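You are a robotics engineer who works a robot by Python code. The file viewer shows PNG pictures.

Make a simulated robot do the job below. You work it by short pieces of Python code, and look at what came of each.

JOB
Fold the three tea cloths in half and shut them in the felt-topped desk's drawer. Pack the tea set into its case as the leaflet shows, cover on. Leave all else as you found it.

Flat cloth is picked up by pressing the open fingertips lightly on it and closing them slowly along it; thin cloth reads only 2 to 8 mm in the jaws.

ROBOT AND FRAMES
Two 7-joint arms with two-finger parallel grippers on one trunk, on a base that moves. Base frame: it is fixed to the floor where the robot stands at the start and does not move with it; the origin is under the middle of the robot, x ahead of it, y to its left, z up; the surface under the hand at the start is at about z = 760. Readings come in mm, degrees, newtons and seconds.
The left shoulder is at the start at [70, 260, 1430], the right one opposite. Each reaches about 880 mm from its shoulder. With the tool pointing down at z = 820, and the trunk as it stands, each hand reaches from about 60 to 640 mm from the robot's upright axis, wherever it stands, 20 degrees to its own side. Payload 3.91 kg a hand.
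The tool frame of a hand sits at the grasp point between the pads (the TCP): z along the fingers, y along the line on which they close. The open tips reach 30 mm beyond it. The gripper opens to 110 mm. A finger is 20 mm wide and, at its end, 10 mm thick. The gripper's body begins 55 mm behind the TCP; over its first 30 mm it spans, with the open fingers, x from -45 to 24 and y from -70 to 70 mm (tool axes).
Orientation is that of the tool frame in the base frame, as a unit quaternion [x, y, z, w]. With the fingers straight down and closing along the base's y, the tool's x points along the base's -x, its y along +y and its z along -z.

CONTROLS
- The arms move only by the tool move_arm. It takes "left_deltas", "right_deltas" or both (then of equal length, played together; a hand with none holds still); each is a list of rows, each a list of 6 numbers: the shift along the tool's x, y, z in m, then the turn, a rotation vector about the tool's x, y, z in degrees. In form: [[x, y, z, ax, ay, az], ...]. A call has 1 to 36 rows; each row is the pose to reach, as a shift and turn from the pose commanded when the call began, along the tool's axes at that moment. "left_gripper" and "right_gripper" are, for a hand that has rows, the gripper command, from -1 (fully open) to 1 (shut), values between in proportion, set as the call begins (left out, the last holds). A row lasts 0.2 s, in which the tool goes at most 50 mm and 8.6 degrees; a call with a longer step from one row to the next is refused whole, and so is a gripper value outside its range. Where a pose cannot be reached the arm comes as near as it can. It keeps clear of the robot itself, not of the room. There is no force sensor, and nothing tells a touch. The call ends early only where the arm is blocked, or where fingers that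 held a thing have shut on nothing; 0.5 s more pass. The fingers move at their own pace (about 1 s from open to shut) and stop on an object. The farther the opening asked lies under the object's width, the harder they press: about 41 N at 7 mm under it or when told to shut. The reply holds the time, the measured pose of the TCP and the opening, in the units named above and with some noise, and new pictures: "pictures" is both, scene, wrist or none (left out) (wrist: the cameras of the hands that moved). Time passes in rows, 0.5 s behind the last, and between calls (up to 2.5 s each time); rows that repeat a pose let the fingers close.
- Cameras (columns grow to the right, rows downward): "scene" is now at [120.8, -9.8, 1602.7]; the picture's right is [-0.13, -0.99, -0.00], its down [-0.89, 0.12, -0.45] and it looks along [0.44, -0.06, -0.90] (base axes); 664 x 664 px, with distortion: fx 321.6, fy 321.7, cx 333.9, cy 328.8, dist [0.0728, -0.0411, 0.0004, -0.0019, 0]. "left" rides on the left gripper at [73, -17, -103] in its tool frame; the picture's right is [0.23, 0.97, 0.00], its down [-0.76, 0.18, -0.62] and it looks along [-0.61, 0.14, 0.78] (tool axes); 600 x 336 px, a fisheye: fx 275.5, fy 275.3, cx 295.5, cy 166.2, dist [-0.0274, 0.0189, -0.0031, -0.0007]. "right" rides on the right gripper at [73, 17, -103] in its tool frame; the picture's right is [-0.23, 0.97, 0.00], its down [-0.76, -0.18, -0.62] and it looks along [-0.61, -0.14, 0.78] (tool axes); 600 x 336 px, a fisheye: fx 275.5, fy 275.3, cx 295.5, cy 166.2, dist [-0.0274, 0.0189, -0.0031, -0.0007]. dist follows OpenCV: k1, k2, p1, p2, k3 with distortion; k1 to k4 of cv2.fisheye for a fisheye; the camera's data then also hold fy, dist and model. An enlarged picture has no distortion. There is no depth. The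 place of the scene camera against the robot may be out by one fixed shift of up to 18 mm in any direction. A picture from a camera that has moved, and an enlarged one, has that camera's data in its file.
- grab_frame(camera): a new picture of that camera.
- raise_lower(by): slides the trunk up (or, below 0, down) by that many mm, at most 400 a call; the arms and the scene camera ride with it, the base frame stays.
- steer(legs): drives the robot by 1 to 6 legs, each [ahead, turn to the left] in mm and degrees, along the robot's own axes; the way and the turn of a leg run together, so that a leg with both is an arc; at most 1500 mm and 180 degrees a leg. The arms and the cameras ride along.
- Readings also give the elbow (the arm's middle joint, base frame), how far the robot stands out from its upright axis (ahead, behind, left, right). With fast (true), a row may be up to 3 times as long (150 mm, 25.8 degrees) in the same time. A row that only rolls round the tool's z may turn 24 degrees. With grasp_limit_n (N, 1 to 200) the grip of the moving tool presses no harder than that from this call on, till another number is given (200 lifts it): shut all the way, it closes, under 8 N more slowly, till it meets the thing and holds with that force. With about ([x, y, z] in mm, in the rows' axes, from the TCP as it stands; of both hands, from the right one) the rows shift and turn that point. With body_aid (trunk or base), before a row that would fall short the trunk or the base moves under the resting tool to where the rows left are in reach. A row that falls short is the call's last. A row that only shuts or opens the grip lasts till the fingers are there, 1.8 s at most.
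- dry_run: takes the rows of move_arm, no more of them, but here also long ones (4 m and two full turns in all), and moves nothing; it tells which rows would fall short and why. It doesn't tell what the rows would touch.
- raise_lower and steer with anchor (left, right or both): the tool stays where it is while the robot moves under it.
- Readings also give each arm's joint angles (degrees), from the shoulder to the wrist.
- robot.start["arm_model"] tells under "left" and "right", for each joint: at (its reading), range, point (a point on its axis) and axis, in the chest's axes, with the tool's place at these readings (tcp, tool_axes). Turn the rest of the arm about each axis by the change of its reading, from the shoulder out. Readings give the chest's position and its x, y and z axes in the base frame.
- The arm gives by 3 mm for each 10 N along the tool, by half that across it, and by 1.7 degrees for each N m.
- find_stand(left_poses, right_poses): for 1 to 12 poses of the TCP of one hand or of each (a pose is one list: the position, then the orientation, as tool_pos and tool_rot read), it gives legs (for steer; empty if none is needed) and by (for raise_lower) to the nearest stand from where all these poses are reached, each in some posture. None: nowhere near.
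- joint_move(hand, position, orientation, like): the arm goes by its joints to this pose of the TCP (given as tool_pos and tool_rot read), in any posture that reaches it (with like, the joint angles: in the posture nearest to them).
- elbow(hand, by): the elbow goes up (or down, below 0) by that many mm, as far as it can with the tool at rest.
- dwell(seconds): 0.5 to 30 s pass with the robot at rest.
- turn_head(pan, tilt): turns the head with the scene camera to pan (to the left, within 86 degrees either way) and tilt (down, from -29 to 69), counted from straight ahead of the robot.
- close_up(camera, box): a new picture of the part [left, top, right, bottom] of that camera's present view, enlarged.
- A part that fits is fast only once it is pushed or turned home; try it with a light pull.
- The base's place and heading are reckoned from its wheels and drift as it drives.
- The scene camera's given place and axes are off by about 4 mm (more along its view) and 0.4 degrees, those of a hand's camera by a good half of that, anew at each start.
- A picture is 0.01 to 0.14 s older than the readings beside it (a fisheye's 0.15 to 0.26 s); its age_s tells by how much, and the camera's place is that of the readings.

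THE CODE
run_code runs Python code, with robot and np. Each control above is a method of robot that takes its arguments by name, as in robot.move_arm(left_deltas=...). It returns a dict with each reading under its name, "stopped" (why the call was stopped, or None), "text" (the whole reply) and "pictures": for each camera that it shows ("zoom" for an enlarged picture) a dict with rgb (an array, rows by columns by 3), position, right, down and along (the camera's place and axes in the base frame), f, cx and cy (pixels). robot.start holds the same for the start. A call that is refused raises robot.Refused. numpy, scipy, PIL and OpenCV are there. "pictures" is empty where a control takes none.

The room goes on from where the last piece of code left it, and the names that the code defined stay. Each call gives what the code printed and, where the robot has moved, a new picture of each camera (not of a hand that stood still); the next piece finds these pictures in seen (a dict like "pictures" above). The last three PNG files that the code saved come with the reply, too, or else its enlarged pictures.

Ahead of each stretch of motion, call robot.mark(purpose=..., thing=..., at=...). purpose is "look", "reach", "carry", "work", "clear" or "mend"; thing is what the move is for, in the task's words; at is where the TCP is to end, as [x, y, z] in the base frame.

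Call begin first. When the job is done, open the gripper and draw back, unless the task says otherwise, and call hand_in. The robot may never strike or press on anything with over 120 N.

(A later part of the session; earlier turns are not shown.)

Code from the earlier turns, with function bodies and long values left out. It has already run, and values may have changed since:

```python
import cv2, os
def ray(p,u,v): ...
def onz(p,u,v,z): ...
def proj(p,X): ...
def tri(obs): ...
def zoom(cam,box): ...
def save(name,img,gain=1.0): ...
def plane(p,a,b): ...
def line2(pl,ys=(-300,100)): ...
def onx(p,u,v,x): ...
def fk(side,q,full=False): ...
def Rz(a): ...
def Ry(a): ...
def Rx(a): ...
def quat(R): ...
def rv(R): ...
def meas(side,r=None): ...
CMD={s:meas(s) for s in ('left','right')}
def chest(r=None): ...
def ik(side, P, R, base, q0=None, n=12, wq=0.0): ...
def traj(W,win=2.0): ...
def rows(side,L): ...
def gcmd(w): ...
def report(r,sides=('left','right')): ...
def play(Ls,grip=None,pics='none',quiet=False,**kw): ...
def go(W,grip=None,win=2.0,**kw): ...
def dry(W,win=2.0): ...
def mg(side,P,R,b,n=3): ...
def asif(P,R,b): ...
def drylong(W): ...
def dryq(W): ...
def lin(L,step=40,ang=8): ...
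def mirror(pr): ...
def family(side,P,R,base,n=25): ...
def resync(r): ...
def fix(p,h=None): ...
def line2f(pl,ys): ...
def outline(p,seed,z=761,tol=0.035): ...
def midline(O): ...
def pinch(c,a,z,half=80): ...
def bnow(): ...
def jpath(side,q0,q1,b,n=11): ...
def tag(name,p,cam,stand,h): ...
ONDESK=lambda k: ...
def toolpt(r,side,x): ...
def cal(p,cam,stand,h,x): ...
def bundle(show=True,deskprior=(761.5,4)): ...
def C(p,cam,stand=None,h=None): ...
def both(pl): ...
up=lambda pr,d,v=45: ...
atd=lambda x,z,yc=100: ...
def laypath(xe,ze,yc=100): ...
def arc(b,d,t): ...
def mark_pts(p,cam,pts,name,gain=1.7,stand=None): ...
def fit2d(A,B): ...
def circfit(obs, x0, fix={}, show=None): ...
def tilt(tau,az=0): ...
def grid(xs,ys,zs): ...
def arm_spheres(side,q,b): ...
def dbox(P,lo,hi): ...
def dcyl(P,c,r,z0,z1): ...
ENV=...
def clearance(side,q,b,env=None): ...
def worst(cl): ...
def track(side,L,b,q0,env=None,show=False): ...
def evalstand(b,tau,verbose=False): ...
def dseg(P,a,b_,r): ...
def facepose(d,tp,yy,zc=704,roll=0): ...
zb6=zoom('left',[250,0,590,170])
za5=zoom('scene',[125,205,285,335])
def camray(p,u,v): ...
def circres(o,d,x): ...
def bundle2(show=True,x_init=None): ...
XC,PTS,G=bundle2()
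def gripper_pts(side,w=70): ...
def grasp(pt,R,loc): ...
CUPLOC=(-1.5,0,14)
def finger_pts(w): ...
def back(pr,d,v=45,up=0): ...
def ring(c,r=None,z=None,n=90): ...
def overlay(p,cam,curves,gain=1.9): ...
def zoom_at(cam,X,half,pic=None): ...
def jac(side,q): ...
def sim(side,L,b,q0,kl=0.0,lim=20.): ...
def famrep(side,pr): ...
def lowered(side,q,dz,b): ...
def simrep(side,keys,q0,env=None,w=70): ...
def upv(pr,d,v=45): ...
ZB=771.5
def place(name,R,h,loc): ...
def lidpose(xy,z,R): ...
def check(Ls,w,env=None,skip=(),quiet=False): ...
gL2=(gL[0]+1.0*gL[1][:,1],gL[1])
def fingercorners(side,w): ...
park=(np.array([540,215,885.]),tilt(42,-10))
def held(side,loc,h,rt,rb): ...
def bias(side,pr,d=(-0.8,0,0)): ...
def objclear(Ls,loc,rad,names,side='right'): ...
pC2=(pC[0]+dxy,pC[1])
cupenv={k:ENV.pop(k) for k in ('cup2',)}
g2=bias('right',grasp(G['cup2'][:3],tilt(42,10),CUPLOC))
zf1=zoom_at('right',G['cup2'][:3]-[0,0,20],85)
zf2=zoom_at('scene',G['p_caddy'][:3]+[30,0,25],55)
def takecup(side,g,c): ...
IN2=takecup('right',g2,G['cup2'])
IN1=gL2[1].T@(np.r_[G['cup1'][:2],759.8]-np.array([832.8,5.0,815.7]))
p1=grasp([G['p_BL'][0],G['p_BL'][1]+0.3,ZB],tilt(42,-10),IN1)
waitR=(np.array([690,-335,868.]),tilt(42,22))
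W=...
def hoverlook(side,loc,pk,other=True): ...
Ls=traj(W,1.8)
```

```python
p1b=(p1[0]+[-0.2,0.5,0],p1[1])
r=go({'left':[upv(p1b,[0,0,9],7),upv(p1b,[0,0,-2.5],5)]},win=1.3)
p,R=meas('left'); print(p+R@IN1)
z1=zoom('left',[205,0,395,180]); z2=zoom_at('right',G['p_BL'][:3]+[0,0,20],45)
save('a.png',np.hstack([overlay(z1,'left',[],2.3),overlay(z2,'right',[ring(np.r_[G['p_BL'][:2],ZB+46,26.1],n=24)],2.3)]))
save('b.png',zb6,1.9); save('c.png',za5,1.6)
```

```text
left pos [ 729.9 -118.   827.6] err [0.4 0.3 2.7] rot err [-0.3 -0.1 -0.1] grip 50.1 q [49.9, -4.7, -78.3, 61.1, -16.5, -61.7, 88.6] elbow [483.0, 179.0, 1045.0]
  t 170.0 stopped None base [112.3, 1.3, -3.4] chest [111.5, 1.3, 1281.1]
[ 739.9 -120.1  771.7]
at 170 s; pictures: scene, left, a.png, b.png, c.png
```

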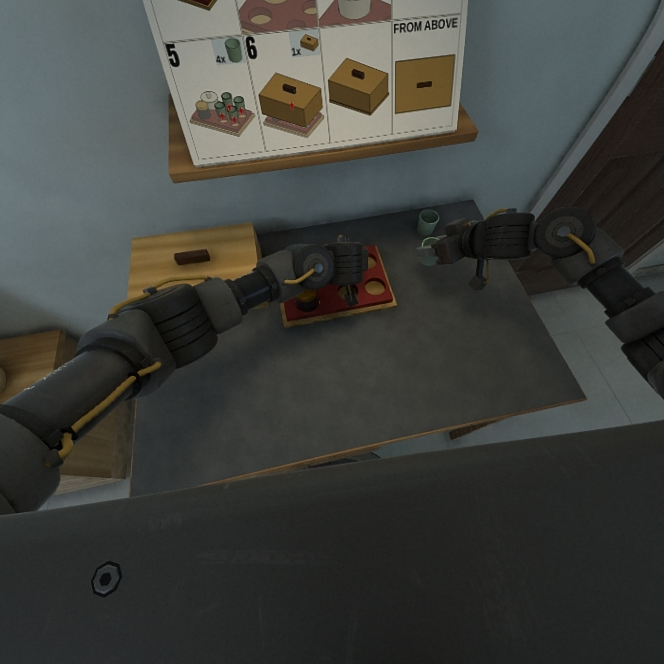

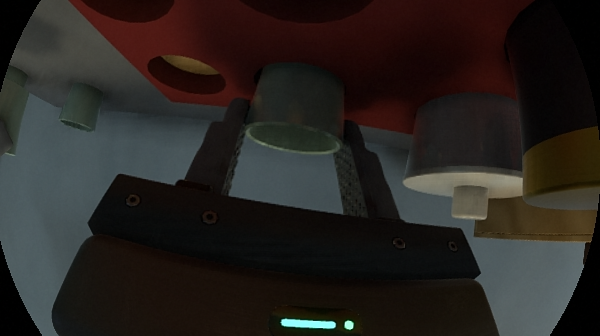

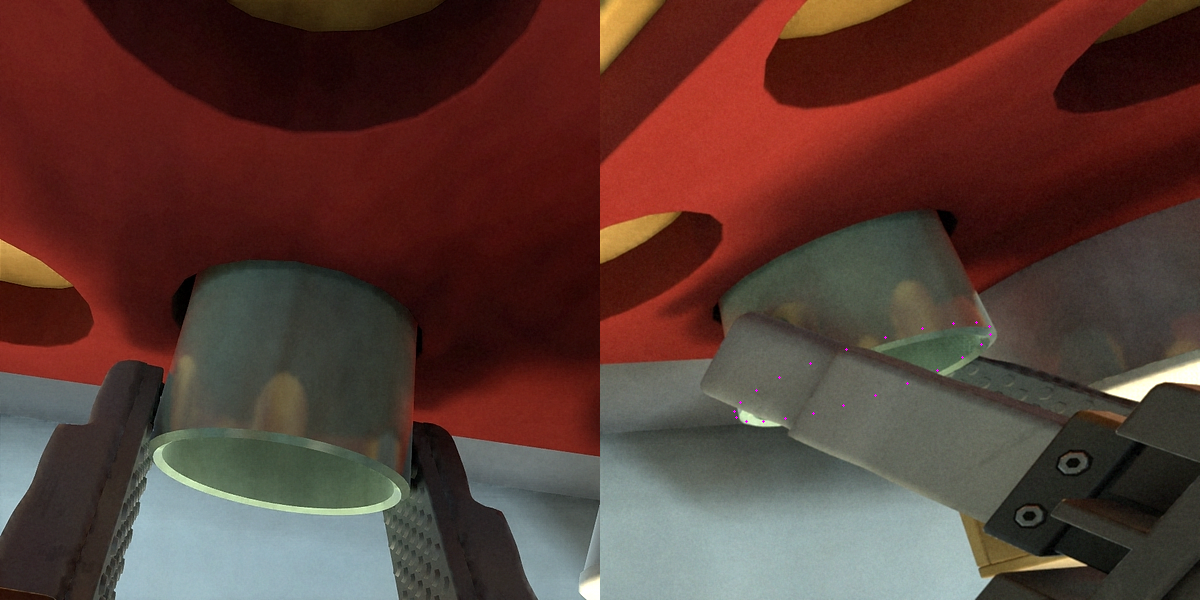

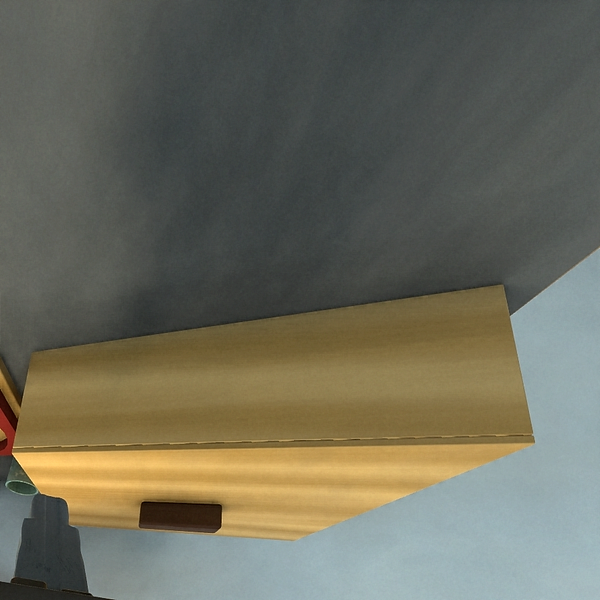

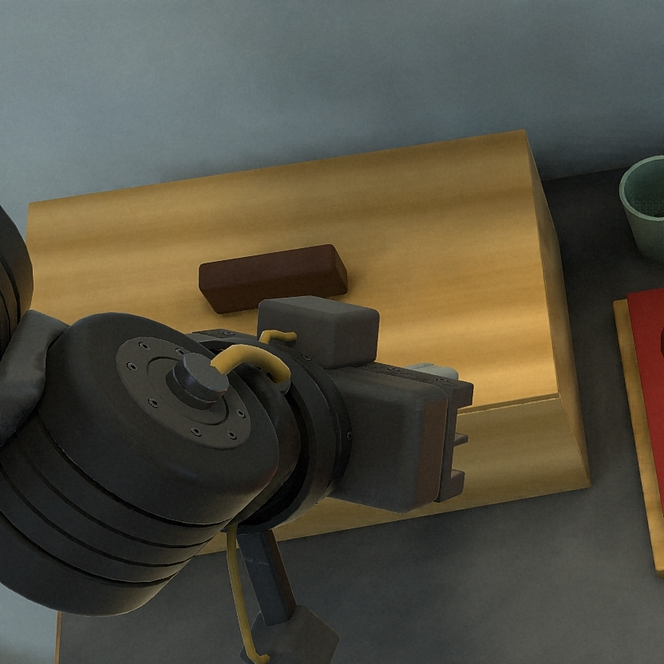

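```python
def handgap(Ls,w=64):
    from scipy.spatial.distance import cdist
    A={s:np.vstack([gripper_pts(s),finger_pts(w)]) for s in Ls}
    return round(min(cdist(A['left']@a[1].T+a[0],A['right']@b_[1].T+b_[0]).min() for a,b_ in zip(Ls['left'],Ls['right'])))
def cupin(k,d=(0,0)): 
    c=G[k][:2]+np.array(d); return lambda P:dcyl(P,c,26.2,771,817.8)
ENV['BL']=cupin('p_BL',(0.3,0.6))
p2=bias('right',grasp([G['p_BR'][0],G['p_BR'][1]-0.4,ZB],tilt(42,3),IN2),(-0.6,0.2,0))
waitL=(np.array([535,130,905.]),park[1])
W={'left':[upv(p1b,[0,0,0.5],4),back(p1b,22,14),back(p1b,55,28,6),(np.array([600,-50,902.]),park[1]),(np.array([555,60,905.]),park[1]),waitL,waitL],
   'right':[waitR,waitR,waitR,(np.array([703,-305,868.]),tilt(42,18)),(np.array([720,-245,866.]),tilt(42,9)),upv(p2,[0,-8,35],30),upv(p2,[0,0,23],12)]}
Ls=traj(W,1.8); Ls={s:[CMD[s]]+L for s,L in Ls.items()}; assert check(Ls,{'left':62,'right':50.4},skip=('desk',)); print('hand gap',handgap(Ls))
assert objclear(Ls,IN2,23.5,('tray','BL'))>4 and handgap(Ls)>40
robot.mark(purpose='carry',thing='second cup into its pocket',at=p2[0].tolist())
r=play(Ls,grip={'left':62})
HL=hoverlook('right',IN2,'p_BR')
p,R=p2; print('finger gap to neighbour at the bottom',ENV['BL'](np.vstack([grid(np.linspace(-10,10,9),[25.2+t],[z]) for z,t in ((30,10),(25,10),(20,10),(15,10),(10,14),(5,14),(0,14))])@R.T+p).min())
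```

```text
left 15 rows; arm/hand/fingers {'tray': [109, 37, 8], 'pot': [119, 25, 16], 'caddy': [73, 16, 16], 'BL': [132, 50, 5]} margin 10 end q [ 16.  33. -51. 134. -24. -89.  77.] elbow [318. 433. 968.]
right 15 rows; arm/hand/fingers {'tray': [136, 62, 33], 'BL': [160, 71, 9]} margin 35 end q [ 32.  22. -45.  90. -23. -63.  65.] elbow [ 367. -393.  987.]
every row is in reach
hand gap 93
load clearance {'tray': np.float64(6.5), 'BL': np.float64(20.3)}
  left pos [535.6 130.4 904.7] err [ 0.6  0.4 -0.3] rot err [-0.3 -0.1 -0.1] grip 62.1 q [14.6, 31.6, -48.5, 133.6, -27.5, -88.7, 78.2] elbow [311.0, 429.0, 963.0]
  right pos [ 730.1 -191.1  850.3] err [ 0.2 -0.3  0.1] rot err [-0.  -0.1 -0.1] grip 50.4 q [32.2, 21.9, -45.8, 90.4, -23.3, -62.6, 65.9] elbow [367.9, -395.0, 989.0]
  t 174.1 stopped None base [112.2, 1.3, -3.4] chest [111.8, 1.7, 1281.1]
foot [ 740.7 -190.6  794.6   22.6] pocket [ 741.  -190.   787.5   25.5]
finger gap to neighbour at the bottom 5.655441188179498
at 174 s; pictures: scene, right, left, a.png, b.png, c.png
```

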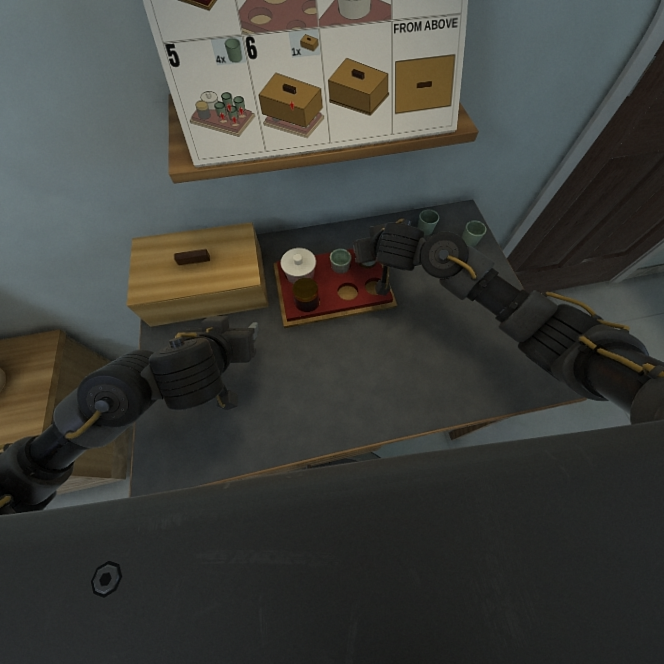

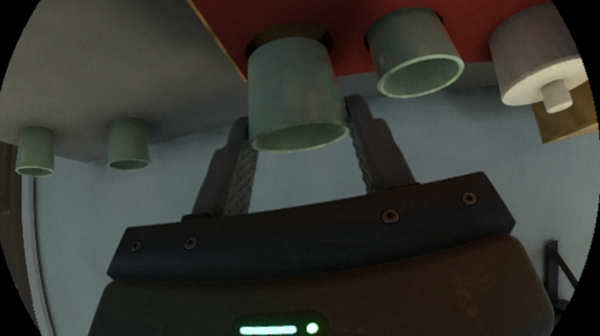

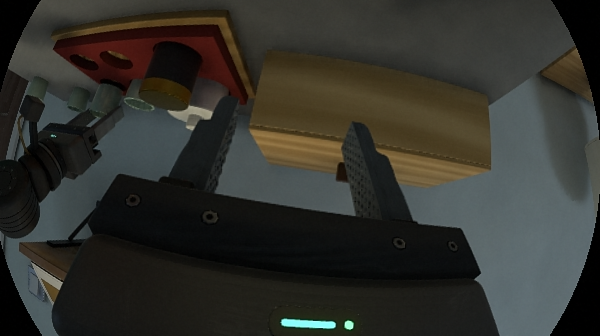

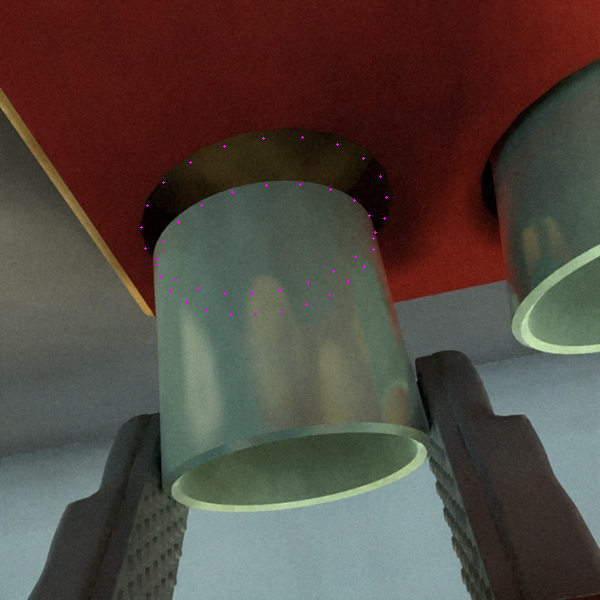

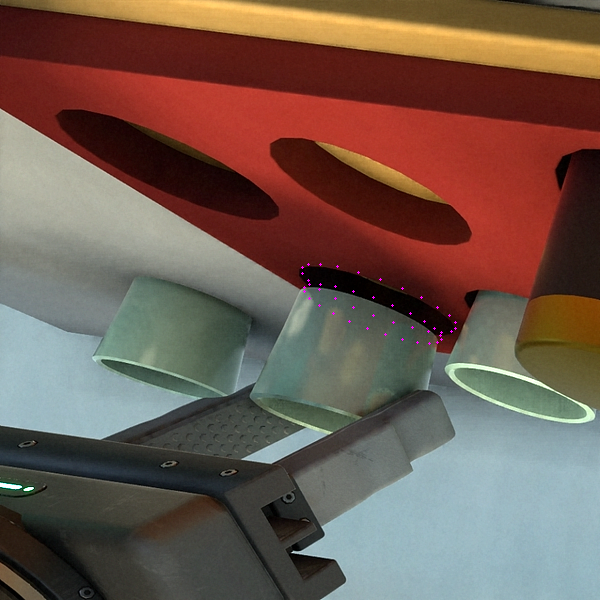

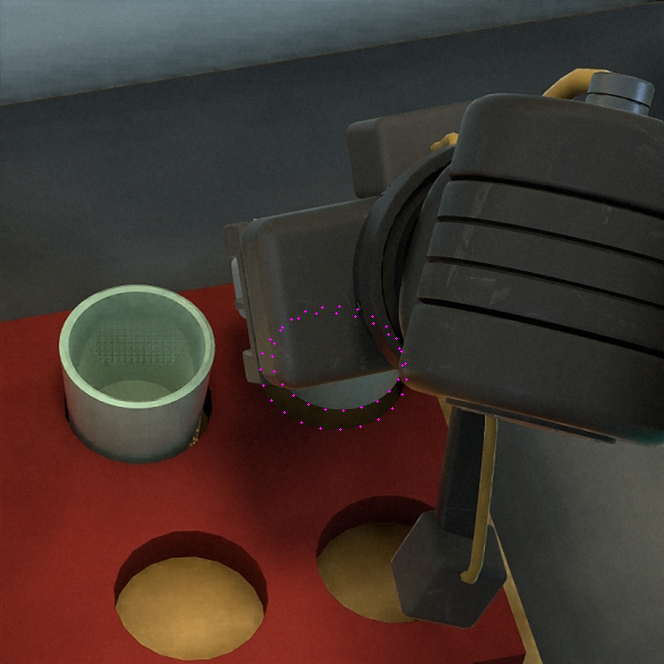

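```python
def seat(side,pl,loc):
    r=go({side:[upv(pl,[0,0,9],7),upv(pl,[0,0,-2.5],5)]},win=1.3)
    p,R=meas(side); z=(p+R@loc); print('foot',z); assert abs(z[2]-ZB)<1.2
p2b=(p2[0]+[-0.3,0.3,0],p2[1]); seat('right',p2b,IN2)
z1=zoom('right',[205,0,425,200]); save('b.png',overlay(z1,'right',[],2.3))
ENV['BR']=cupin('p_BR',(-0.3,-0.5)); cupenv['cup3']=ENV.pop('cup3')
g3=bias('right',grasp(G['cup3'][:3],tilt(42,-5),CUPLOC),(-0.6,0.2,0))
W={'right':[upv(p2b,[0,0,0.5],4),back(p2b,22,12),back(p2b,44,25,4),(np.array([725,-300,862.]),tilt(42,-2)),upv(back(g3,62),[0,0,-10],35)]}
Ls=traj(W,1.8); Ls['right']=[CMD['right']]+Ls['right']; assert check(Ls,58)
robot.mark(purpose='reach',thing='third cup',at=g3[0].tolist())
r=play(Ls,grip={'right':58},grasp_limit_n=200)
def traylook():
    zf2=zoom_at('scene',np.array([700,-110,800.]),75)
    cur=[ring(np.r_[G['p_pot'][:2],828.6,42],n=20),ring(np.r_[G['p_caddy'][:2],ZB+71.2,28.8],n=16)]+[ring(np.r_[G[k][:2],ZB+46,26.1] if k[2:] in ENV else G[k],n=16) for k in ('p_BL','p_BR','p_FL','p_FR')]
    return overlay(zf2,'scene',cur,1.6)
zf1=zoom_at('right',G['cup3'][:3]-[0,0,20],85)
save('a.png',np.hstack([overlay(zf1,'right',[ring(G['cup3'],n=36)],2.2),traylook()[:600]]))
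```

```text
right pos [ 730.  -190.8  827.3] err [ 0.4 -0.3  2.6] rot err [-0.  -0.2 -0.1] grip 50.4 q [32.2, 22.2, -49.9, 87.2, -17.3, -59.3, 63.9] elbow [367.0, -395.0, 988.0]
  t 175.8 stopped None base [112.2, 1.3, -3.4] chest [111.3, 1.6, 1281.1]
foot [ 740.7 -190.3  771.6]
right 12 rows; arm/hand/fingers {'desk': [136, 65, 36], 'tray': [111, 37, 8], 'BL': [142, 53, 4], 'BR': [132, 51, 2]} margin 45 end q [ 35.  30. -32.  74. -31. -47.  63.] elbow [ 369. -451. 1023.]
every row is in reach
  right pos [ 785.6 -378.6  851.4] err [ 0.2 -0.3  0.1] rot err [-0.1 -0.1  0.1] grip 58.2 q [34.9, 30.2, -31.7, 74.4, -30.7, -47.6, 62.6] elbow [369.0, -451.0, 1021.0]
  t 179.0 stopped None base [112.2, 1.3, -3.4] chest [111.9, 1.5, 1280.7]
at 179 s; pictures: scene, right, b.png, a.png
```

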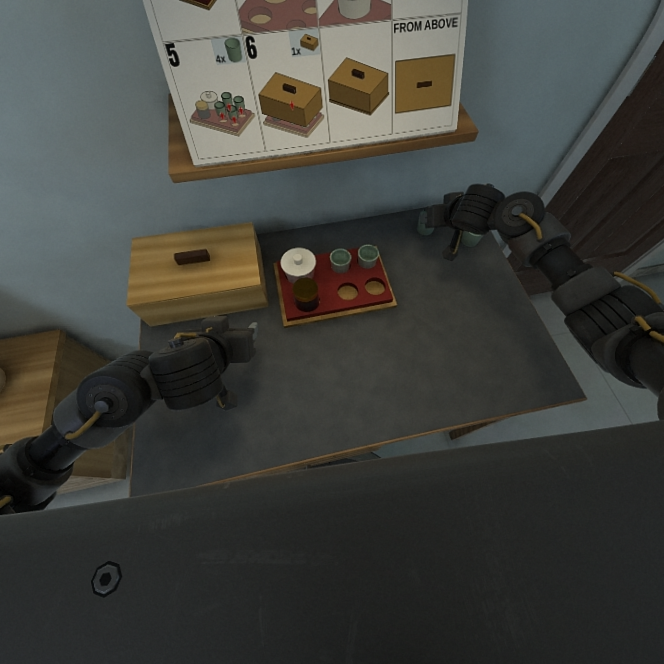

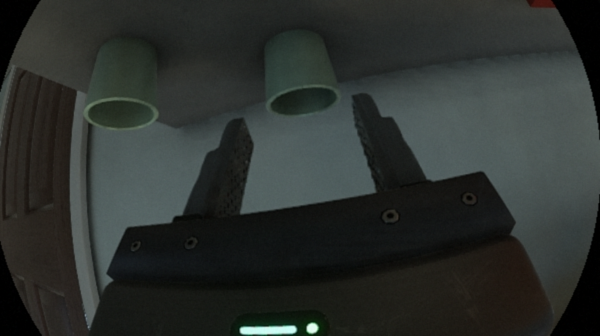

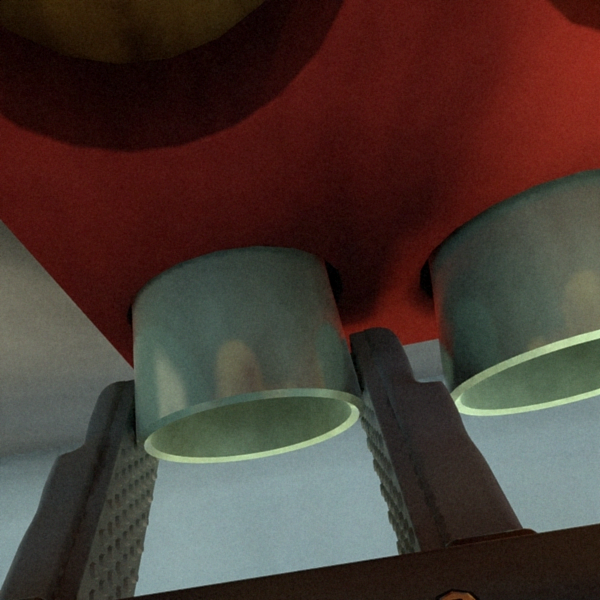

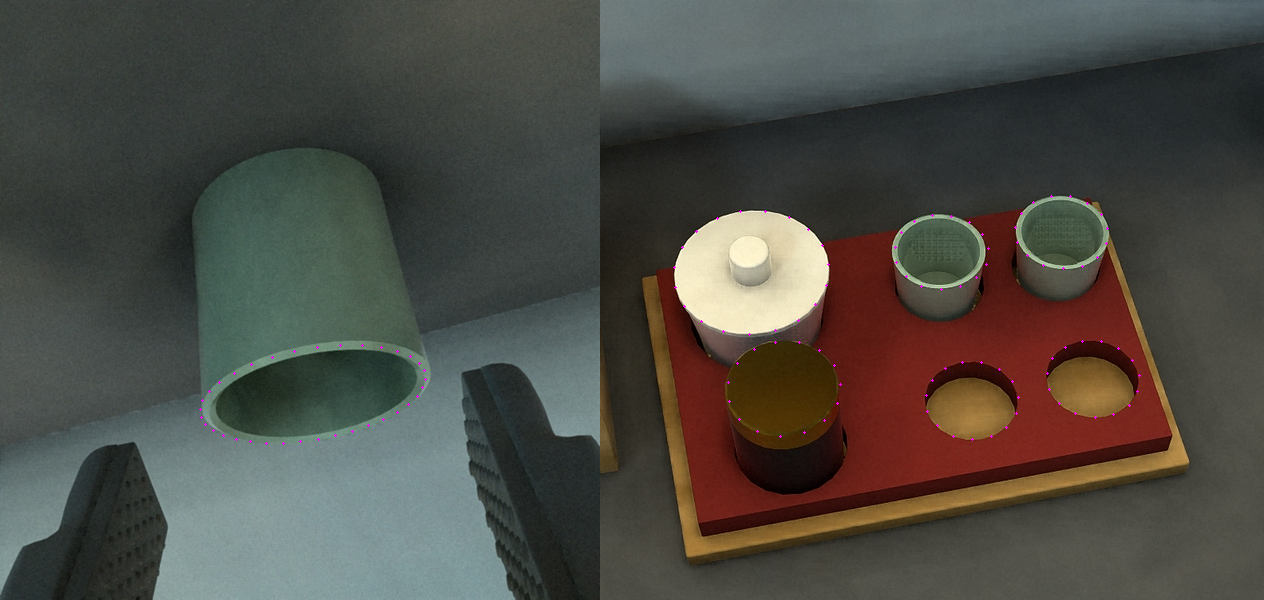

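```python
def takecup(side,g,c):
    Ls=traj({side:[upv(back(g,22),[0,0,-2],20),g+(11,)]},1.5); assert check(Ls,72,skip=('desk',))
    play(Ls,grip={side:72},quiet=True); r=play({side:[CMD[side]]},grip={side:0},grasp_limit_n=20)
    assert 47<r[side+'_grip_width']<53
    p,R=meas(side); loc=R.T@(np.r_[c[:2],759.8]-p); print('in hand',loc); loc[1]=0; return loc
IN3=takecup('right',g3,G['cup3']+[-0.5,0.3,0,0])
p3=bias('right',grasp([G['p_FL'][0],G['p_FL'][1]+0.3,ZB],tilt(42,8),IN3),(-0.7,0.3,0))
W={'right':[upv(g3,[-1,0,14],10),upv(g3,[-22,8,38],22),(np.array([700,-310,866.]),tilt(42,1),42),upv(p3,[-6,-85,38],42),upv(p3,[0,-12,35],30),upv(p3,[0,0,23],12)]}
Ls=traj(W,1.8); assert check(Ls,50.4,skip=('desk',))
assert objclear(Ls,IN3,24.5,('tray','BL','BR','caddy','cup4'))>4
robot.mark(purpose='carry',thing='third cup into its pocket',at=p3[0].tolist())
r=play(Ls)
HL=hoverlook('right',IN3,'p_FL')
```

```text
right 5 rows; arm/hand/fingers {'cup4': [135, 38, 41]} margin 48 end q [ 41.  25. -36.  55. -23. -38.  55.] elbow [ 407. -418. 1032.]
every row is in reach
  right pos [ 826.8 -382.4  815.6] err [ 0.1 -0.5  0.4] rot err [ 0.  -0.1  0.1] grip 50.7 q [40.8, 24.7, -35.9, 55.6, -23.3, -37.8, 54.5] elbow [406.0, -418.0, 1031.0]
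  t 182.1 stopped None base [112.2, 1.3, -3.4] chest [111.9, 1.4, 1280.7]
in hand [29.7  0.5 48.4]
right 15 rows; arm/hand/fingers {'shelf': [35, 91, 179], 'tray': [145, 87, 33], 'caddy': [151, 57, 34]} margin 35 end q [ 29.  22. -57. 104. -15. -71.  66.] elbow [ 346. -394.  973.]
every row is in reach
load clearance {'tray': np.float64(6.5), 'BL': np.float64(30.6), 'BR': np.float64(33.8), 'caddy': np.float64(48.4), 'cup4': np.float64(71.2)}
  right pos [ 648.7 -123.9  850. ] err [ 0.3 -0.6 -0.3] rot err [ 0.1 -0.2  0.1] grip 50.7 q [28.9, 22.8, -57.1, 104.0, -15.2, -70.7, 66.2] elbow [347.0, -396.0, 974.0]
  t 185.6 stopped None base [112.2, 1.3, -3.4] chest [111.8, 1.4, 1280.5]
foot [ 659.1 -122.4  794.2   22.6] pocket [ 659.3 -122.5  787.4   25.6]
at 186 s; pictures: scene, right, a.png, b.png, c.png
```

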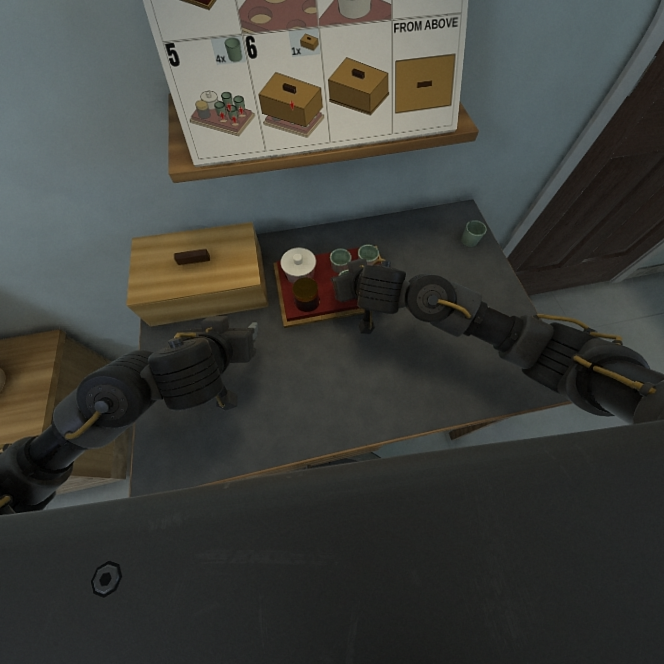

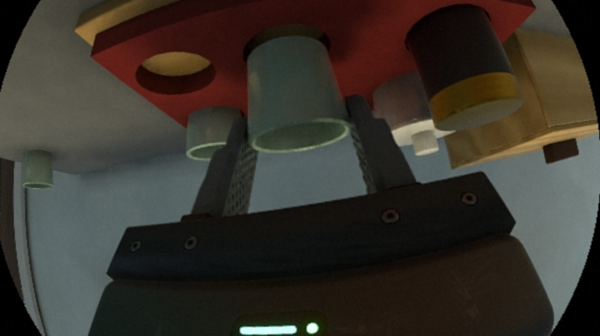

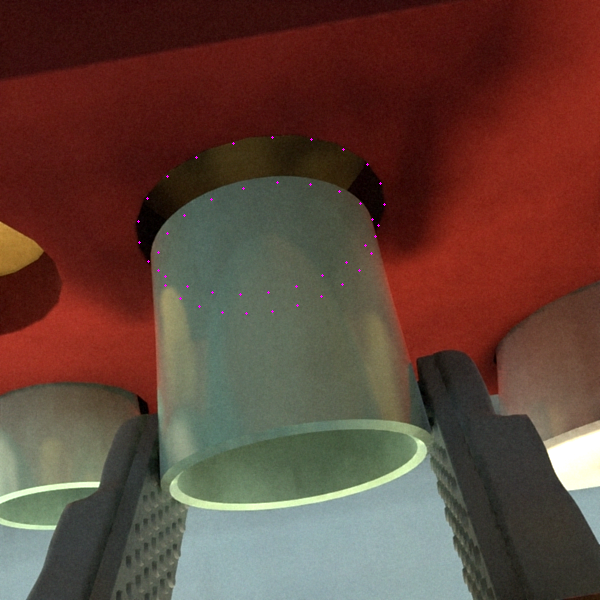

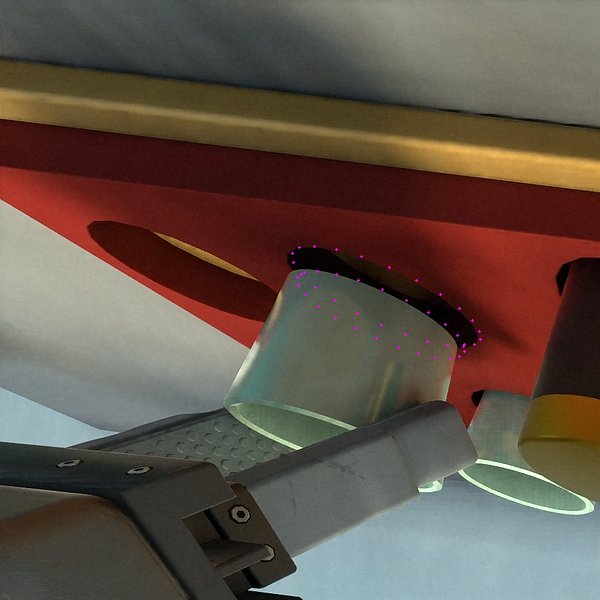

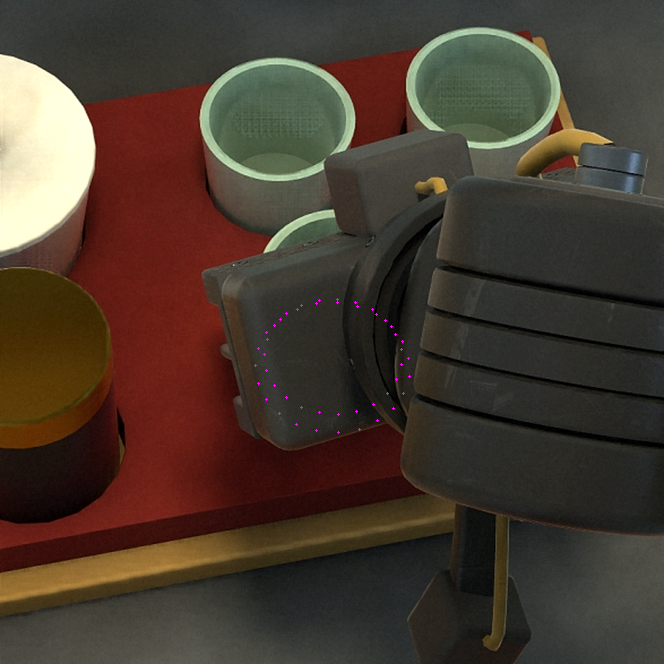

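```python
p3b=(p3[0]+[1.2,0.5,0],p3[1]); seat('right',p3b,IN3)
ENV['FL']=cupin('p_FL',(0,0.5)); cupenv['cup4']=ENV.pop('cup4')
g4=bias('right',grasp(G['cup4'][:3],tilt(38,-12),CUPLOC),(-0.4,0.3,0))
W={'right':[upv(p3b,[0,0,0.5],4),back(p3b,22,14),back(p3b,44,26,4),(np.array([660,-330,866.]),tilt(40,-3)),upv(back(g4,62),[0,0,-6],38)]}
Ls=traj(W,1.8); Ls['right']=[CMD['right']]+Ls['right']; assert check(Ls,66)
robot.mark(purpose='reach',thing='fourth cup',at=g4[0].tolist())
r=play(Ls,grip={'right':66},grasp_limit_n=200)
zf1=zoom_at('right',G['cup4'][:3]-[0,0,20],85)
save('a.png',np.hstack([overlay(zf1,'right',[ring(G['cup4'],n=36)],2.2),traylook()[:600]]))
```

```text
right pos [ 650.2 -123.2  827.4] err [ 0.6 -0.4  2.6] rot err [ 0.1 -0.4  0.1] grip 50.7 q [30.4, 23.5, -63.2, 100.4, -8.3, -67.1, 64.9] elbow [351.0, -399.0, 979.0]
  t 187.1 stopped None base [112.2, 1.3, -3.4] chest [110.8, 1.6, 1280.7]
foot [ 660.8 -121.6  771.7]
right 15 rows; arm/hand/fingers {'desk': [115, 65, 36], 'tray': [134, 62, 8], 'caddy': [134, 38, 25], 'BR': [188, 98, 38], 'FL': [132, 50, 6]} margin 33 end q [ 27.  35. -13.  79. -44. -51.  65.] elbow [ 319. -484. 1014.]
every row is in reach
  right pos [ 727.  -478.9  858.7] err [ 0.4 -0.4 -0.1] rot err [-0.  -0.1 -0. ] grip 65.7 q [26.6, 35.9, -14.3, 79.8, -43.8, -51.0, 66.5] elbow [319.0, -487.0, 1016.0]
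  t 190.8 stopped None base [112.2, 1.3, -3.4] chest [111.8, 1.3, 1280.4]
at 191 s; pictures: scene, right, a.png
```

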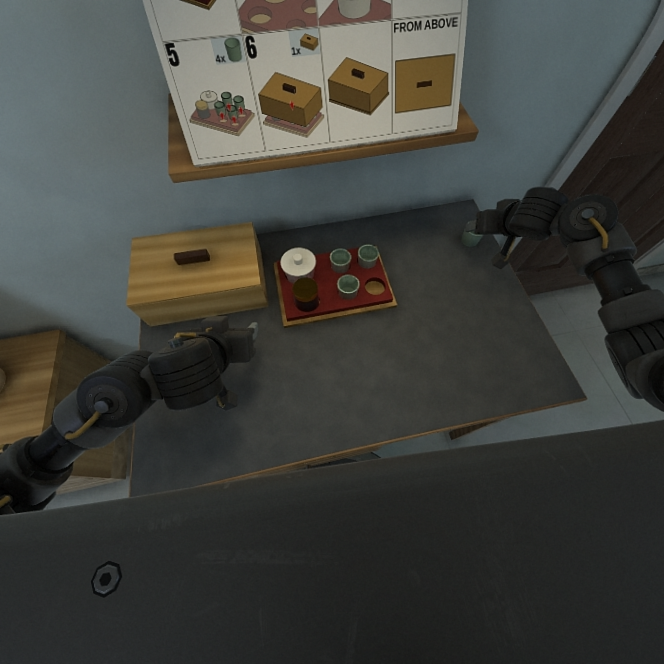

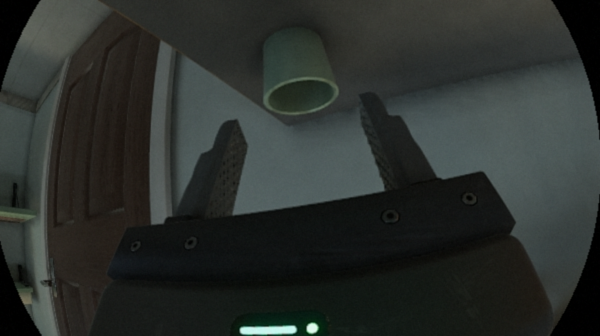

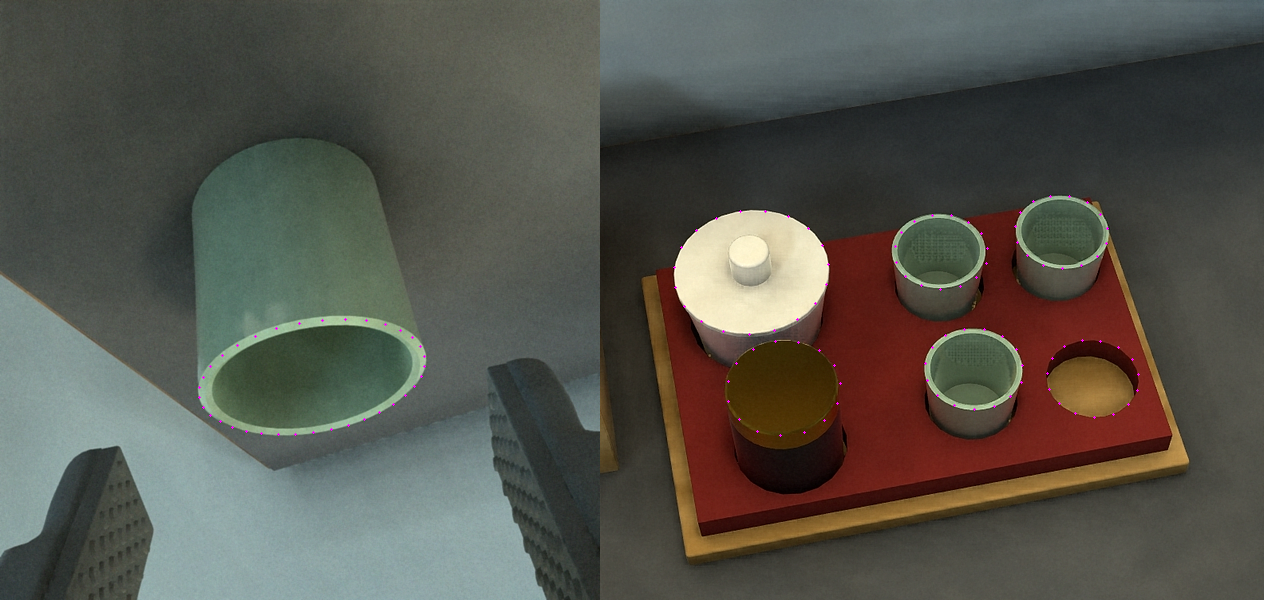

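```python
IN4=takecup('right',g4,G['cup4']+[-0.8,0,0,0])
p4=bias('right',grasp([G['p_FR'][0],G['p_FR'][1]-0.3,ZB],tilt(38,2),IN4),(-0.2,0.4,0))
W={'right':[upv(g4,[-1,1,14],10),upv(g4,[-14,22,40],22),upv(p4,[14,-110,40],42),upv(p4,[0,-14,35],30),upv(p4,[0,0,23],12)]}
Ls=traj(W,1.8); assert check(Ls,50.4,skip=('desk',))
assert objclear(Ls,IN4,24.5,('tray','BR','FL'))>4
robot.mark(purpose='carry',thing='fourth cup into its pocket',at=p4[0].tolist())
r=play(Ls)
HL=hoverlook('right',IN4,'p_FR')
p,R=p4; print('finger gap to neighbour at the bottom',ENV['FL'](np.vstack([grid(np.linspace(-10,10,9),[25.2+t],[z]) for z,t in ((30,10),(25,10),(20,10),(15,10),(10,14),(5,14),(0,14))])@R.T+p).min())
```

```text
right 6 rows; arm/hand/fingers {} margin 41 end q [ 32.  32. -21.  63. -32. -43.  56.] elbow [ 353. -467. 1021.]
every row is in reach
  right pos [ 764.5 -487.1  816.3] err [ 0.5 -0.7  0.3] rot err [-0.  -0.   0.1] grip 49.8 q [32.3, 32.4, -20.8, 63.4, -32.2, -42.9, 55.7] elbow [353.0, -467.0, 1021.0]
  t 193.9 stopped None base [112.2, 1.3, -3.4] chest [111.8, 1.3, 1280.4]
in hand [27.9  0.2 49.9]
right 14 rows; arm/hand/fingers {'tray': [162, 92, 33], 'FL': [161, 72, 9]} margin 28 end q [ 23.  22. -37. 105. -37. -73.  74.] elbow [ 319. -399.  961.]
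every row is in reach
load clearance {'tray': np.float64(6.5), 'BR': np.float64(29.4), 'FL': np.float64(19.0)}
  right pos [ 652.3 -192.2  850.7] err [ 0.5 -0.2 -0.3] rot err [ 0.2 -0.2  0.1] grip 49.8 q [22.6, 22.6, -37.4, 104.6, -36.9, -72.7, 74.1] elbow [318.0, -400.0, 960.0]
  t 197.0 stopped None base [112.2, 1.3, -3.4] chest [111.8, 1.4, 1279.9]
foot [ 661.2 -191.6  794.2   22.6] pocket [ 660.8 -191.8  787.5   25.7]
finger gap to neighbour at the bottom 4.877269295113588
at 197 s; pictures: scene, right, a.png, b.png, c.png
```

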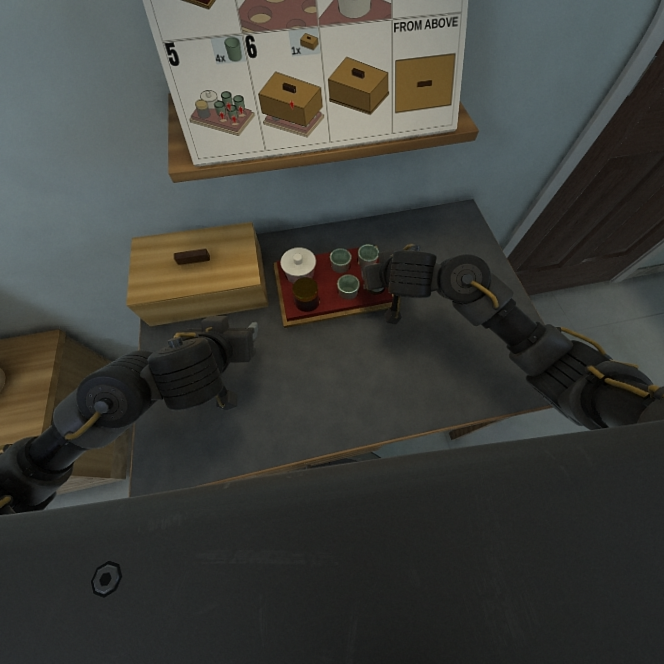

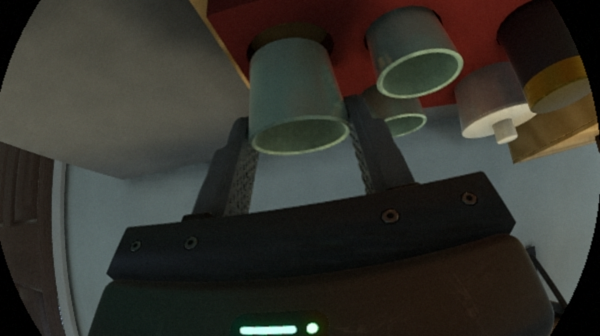

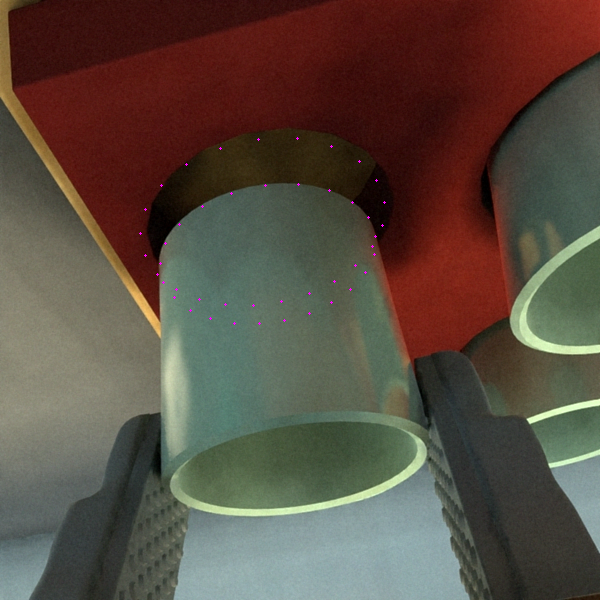

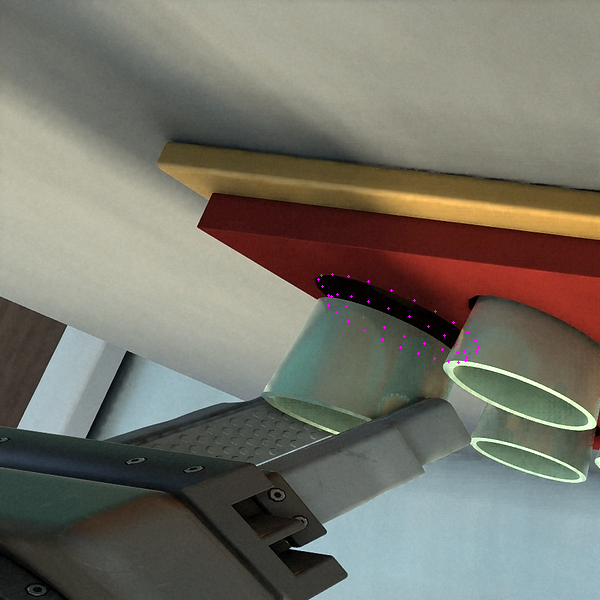

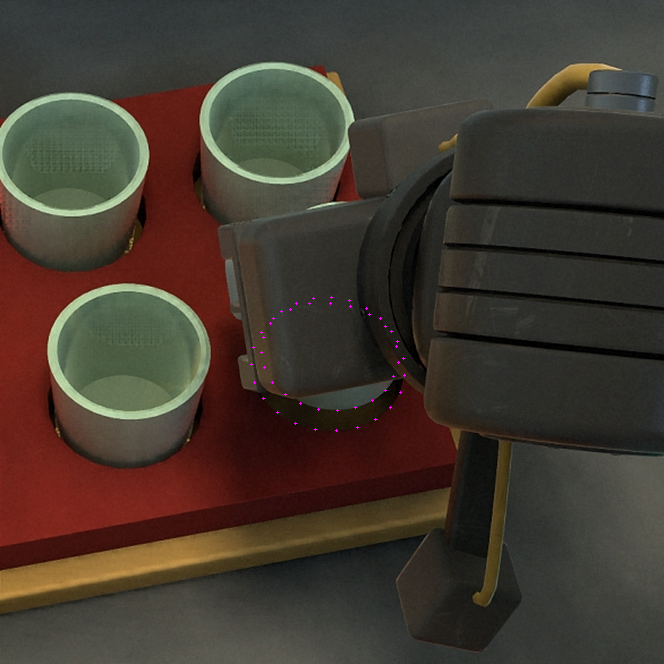

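```python
import inspect
ps=robot.grab_frame(camera='scene')['pictures']['scene']; pl_=robot.grab_frame(camera='left')['pictures']['left']
save('s.png',cv2.resize(ps['rgb'],None,fx=1.5,fy=1.5,interpolation=cv2.INTER_CUBIC),1.4); save('l.png',cv2.resize(pl_['rgb'],None,fx=2,fy=2,interpolation=cv2.INTER_CUBIC),1.5)
zc1=zoom_at('scene',np.array([761,217,850.]),75,ps); save('z.png',zc1,1.6)
print(ps['position'],ps['along'],zc1['rgb'].shape, pl_['position'])
```

```text
[ 231.5  -15.3 1452.7] [ 0.4 -0.1 -0.9] (664, 664, 3) [410.3 136.3 931.7]
at 197 s; pictures: s.png, l.png, z.png
```

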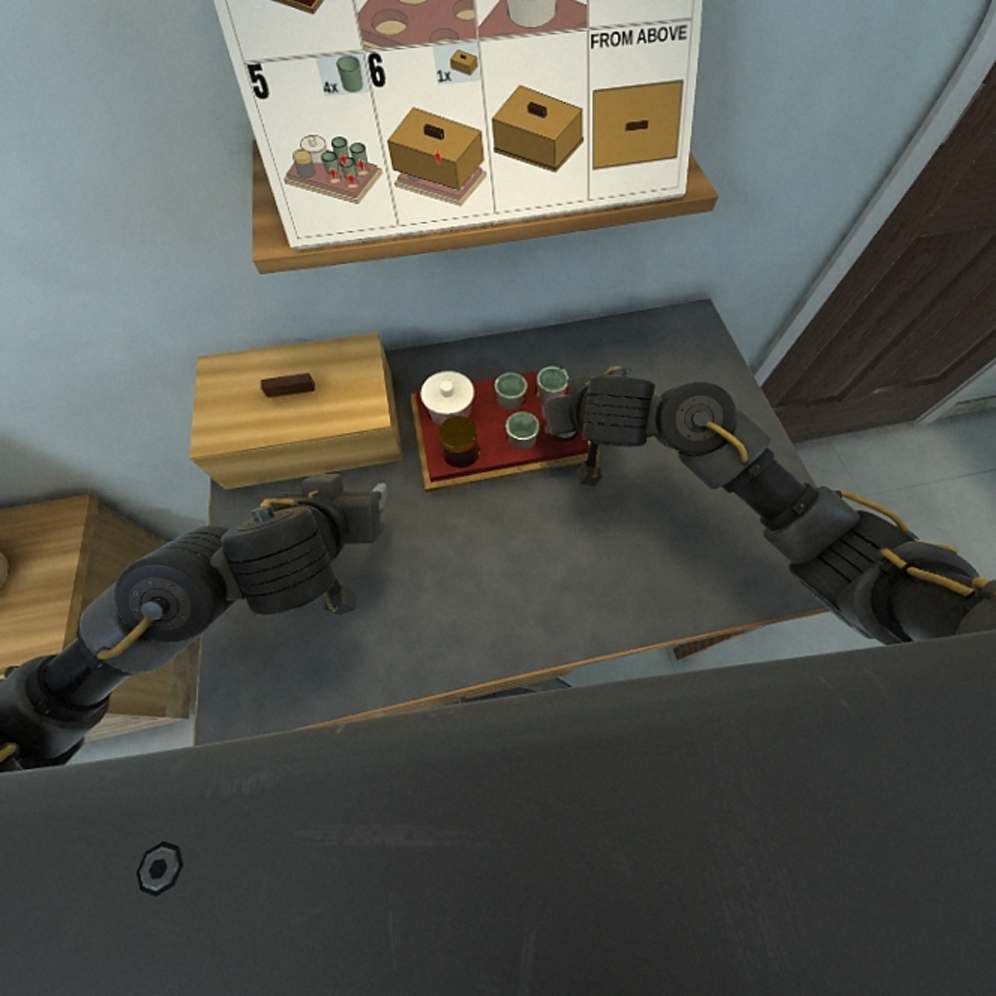

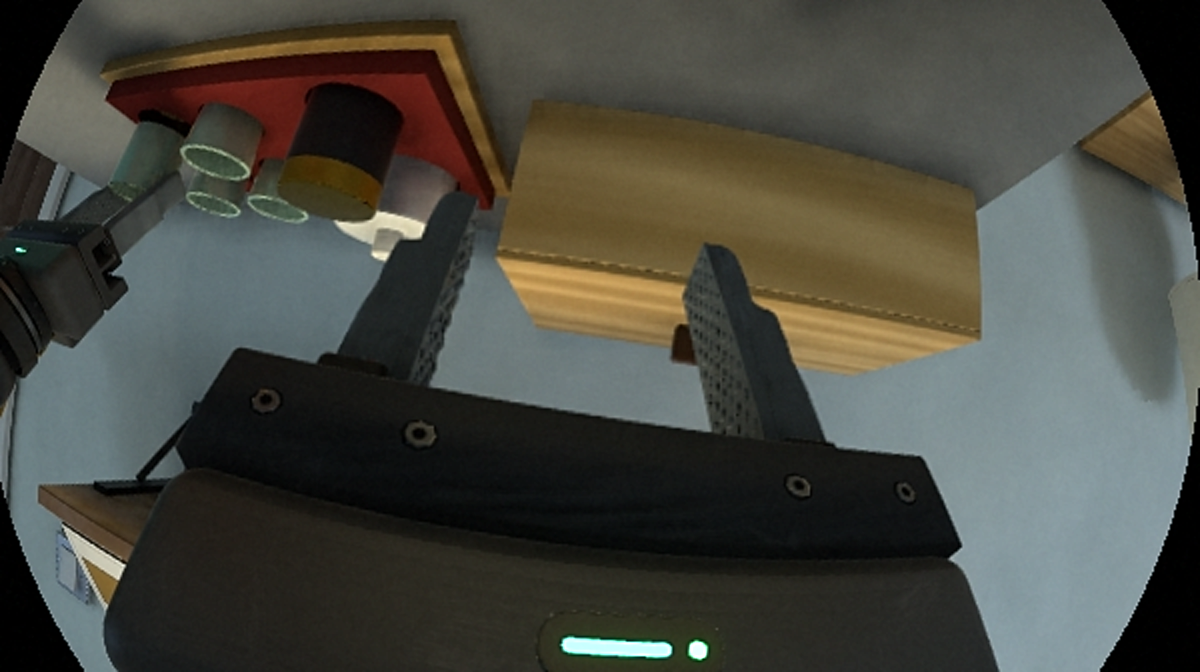

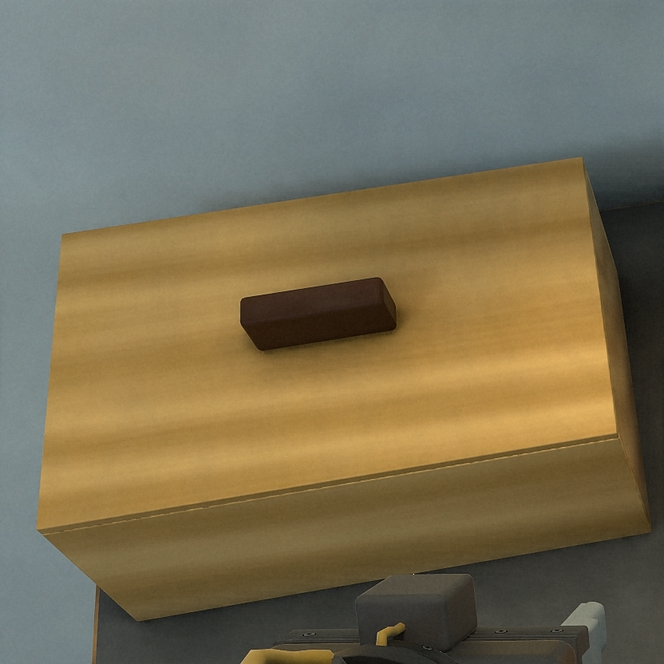

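```python
q=C(zc1,'scene')
for n,(u,v) in dict(bNR=(651,532),bNL=(139,621)).items(): print(n,onz(q,u,v,759.8))
for zt in (853,855,857):
    print(zt,[onz(q,u,v,zt).round(1)[:2].tolist() for u,v in [(37,529),(62,234),(582,157),(618,433)]])
zh=zoom_at('scene',np.array([761,217,868.]),28,ps); save('zh.png',zh,2.4)
zl=zoom('left',[230,30,390,190]); save('zl.png',zl,1.8)
zl2=zoom('left',[400,60,520,200]); save('zl2.png',zl2,1.8)
```

```text
bNR [668.   76.6 759.8]
bNL [664.1 351.6 759.8]
853 [[666.5, 354.2], [853.8, 357.3], [857.3, 79.4], [669.8, 76.1]]
855 [[665.0, 353.0], [851.7, 356.1], [855.3, 79.1], [668.4, 75.8]]
857 [[663.6, 351.8], [849.7, 354.9], [853.2, 78.8], [666.9, 75.5]]
at 197 s; pictures: zh.png, zl.png, zl2.png
```

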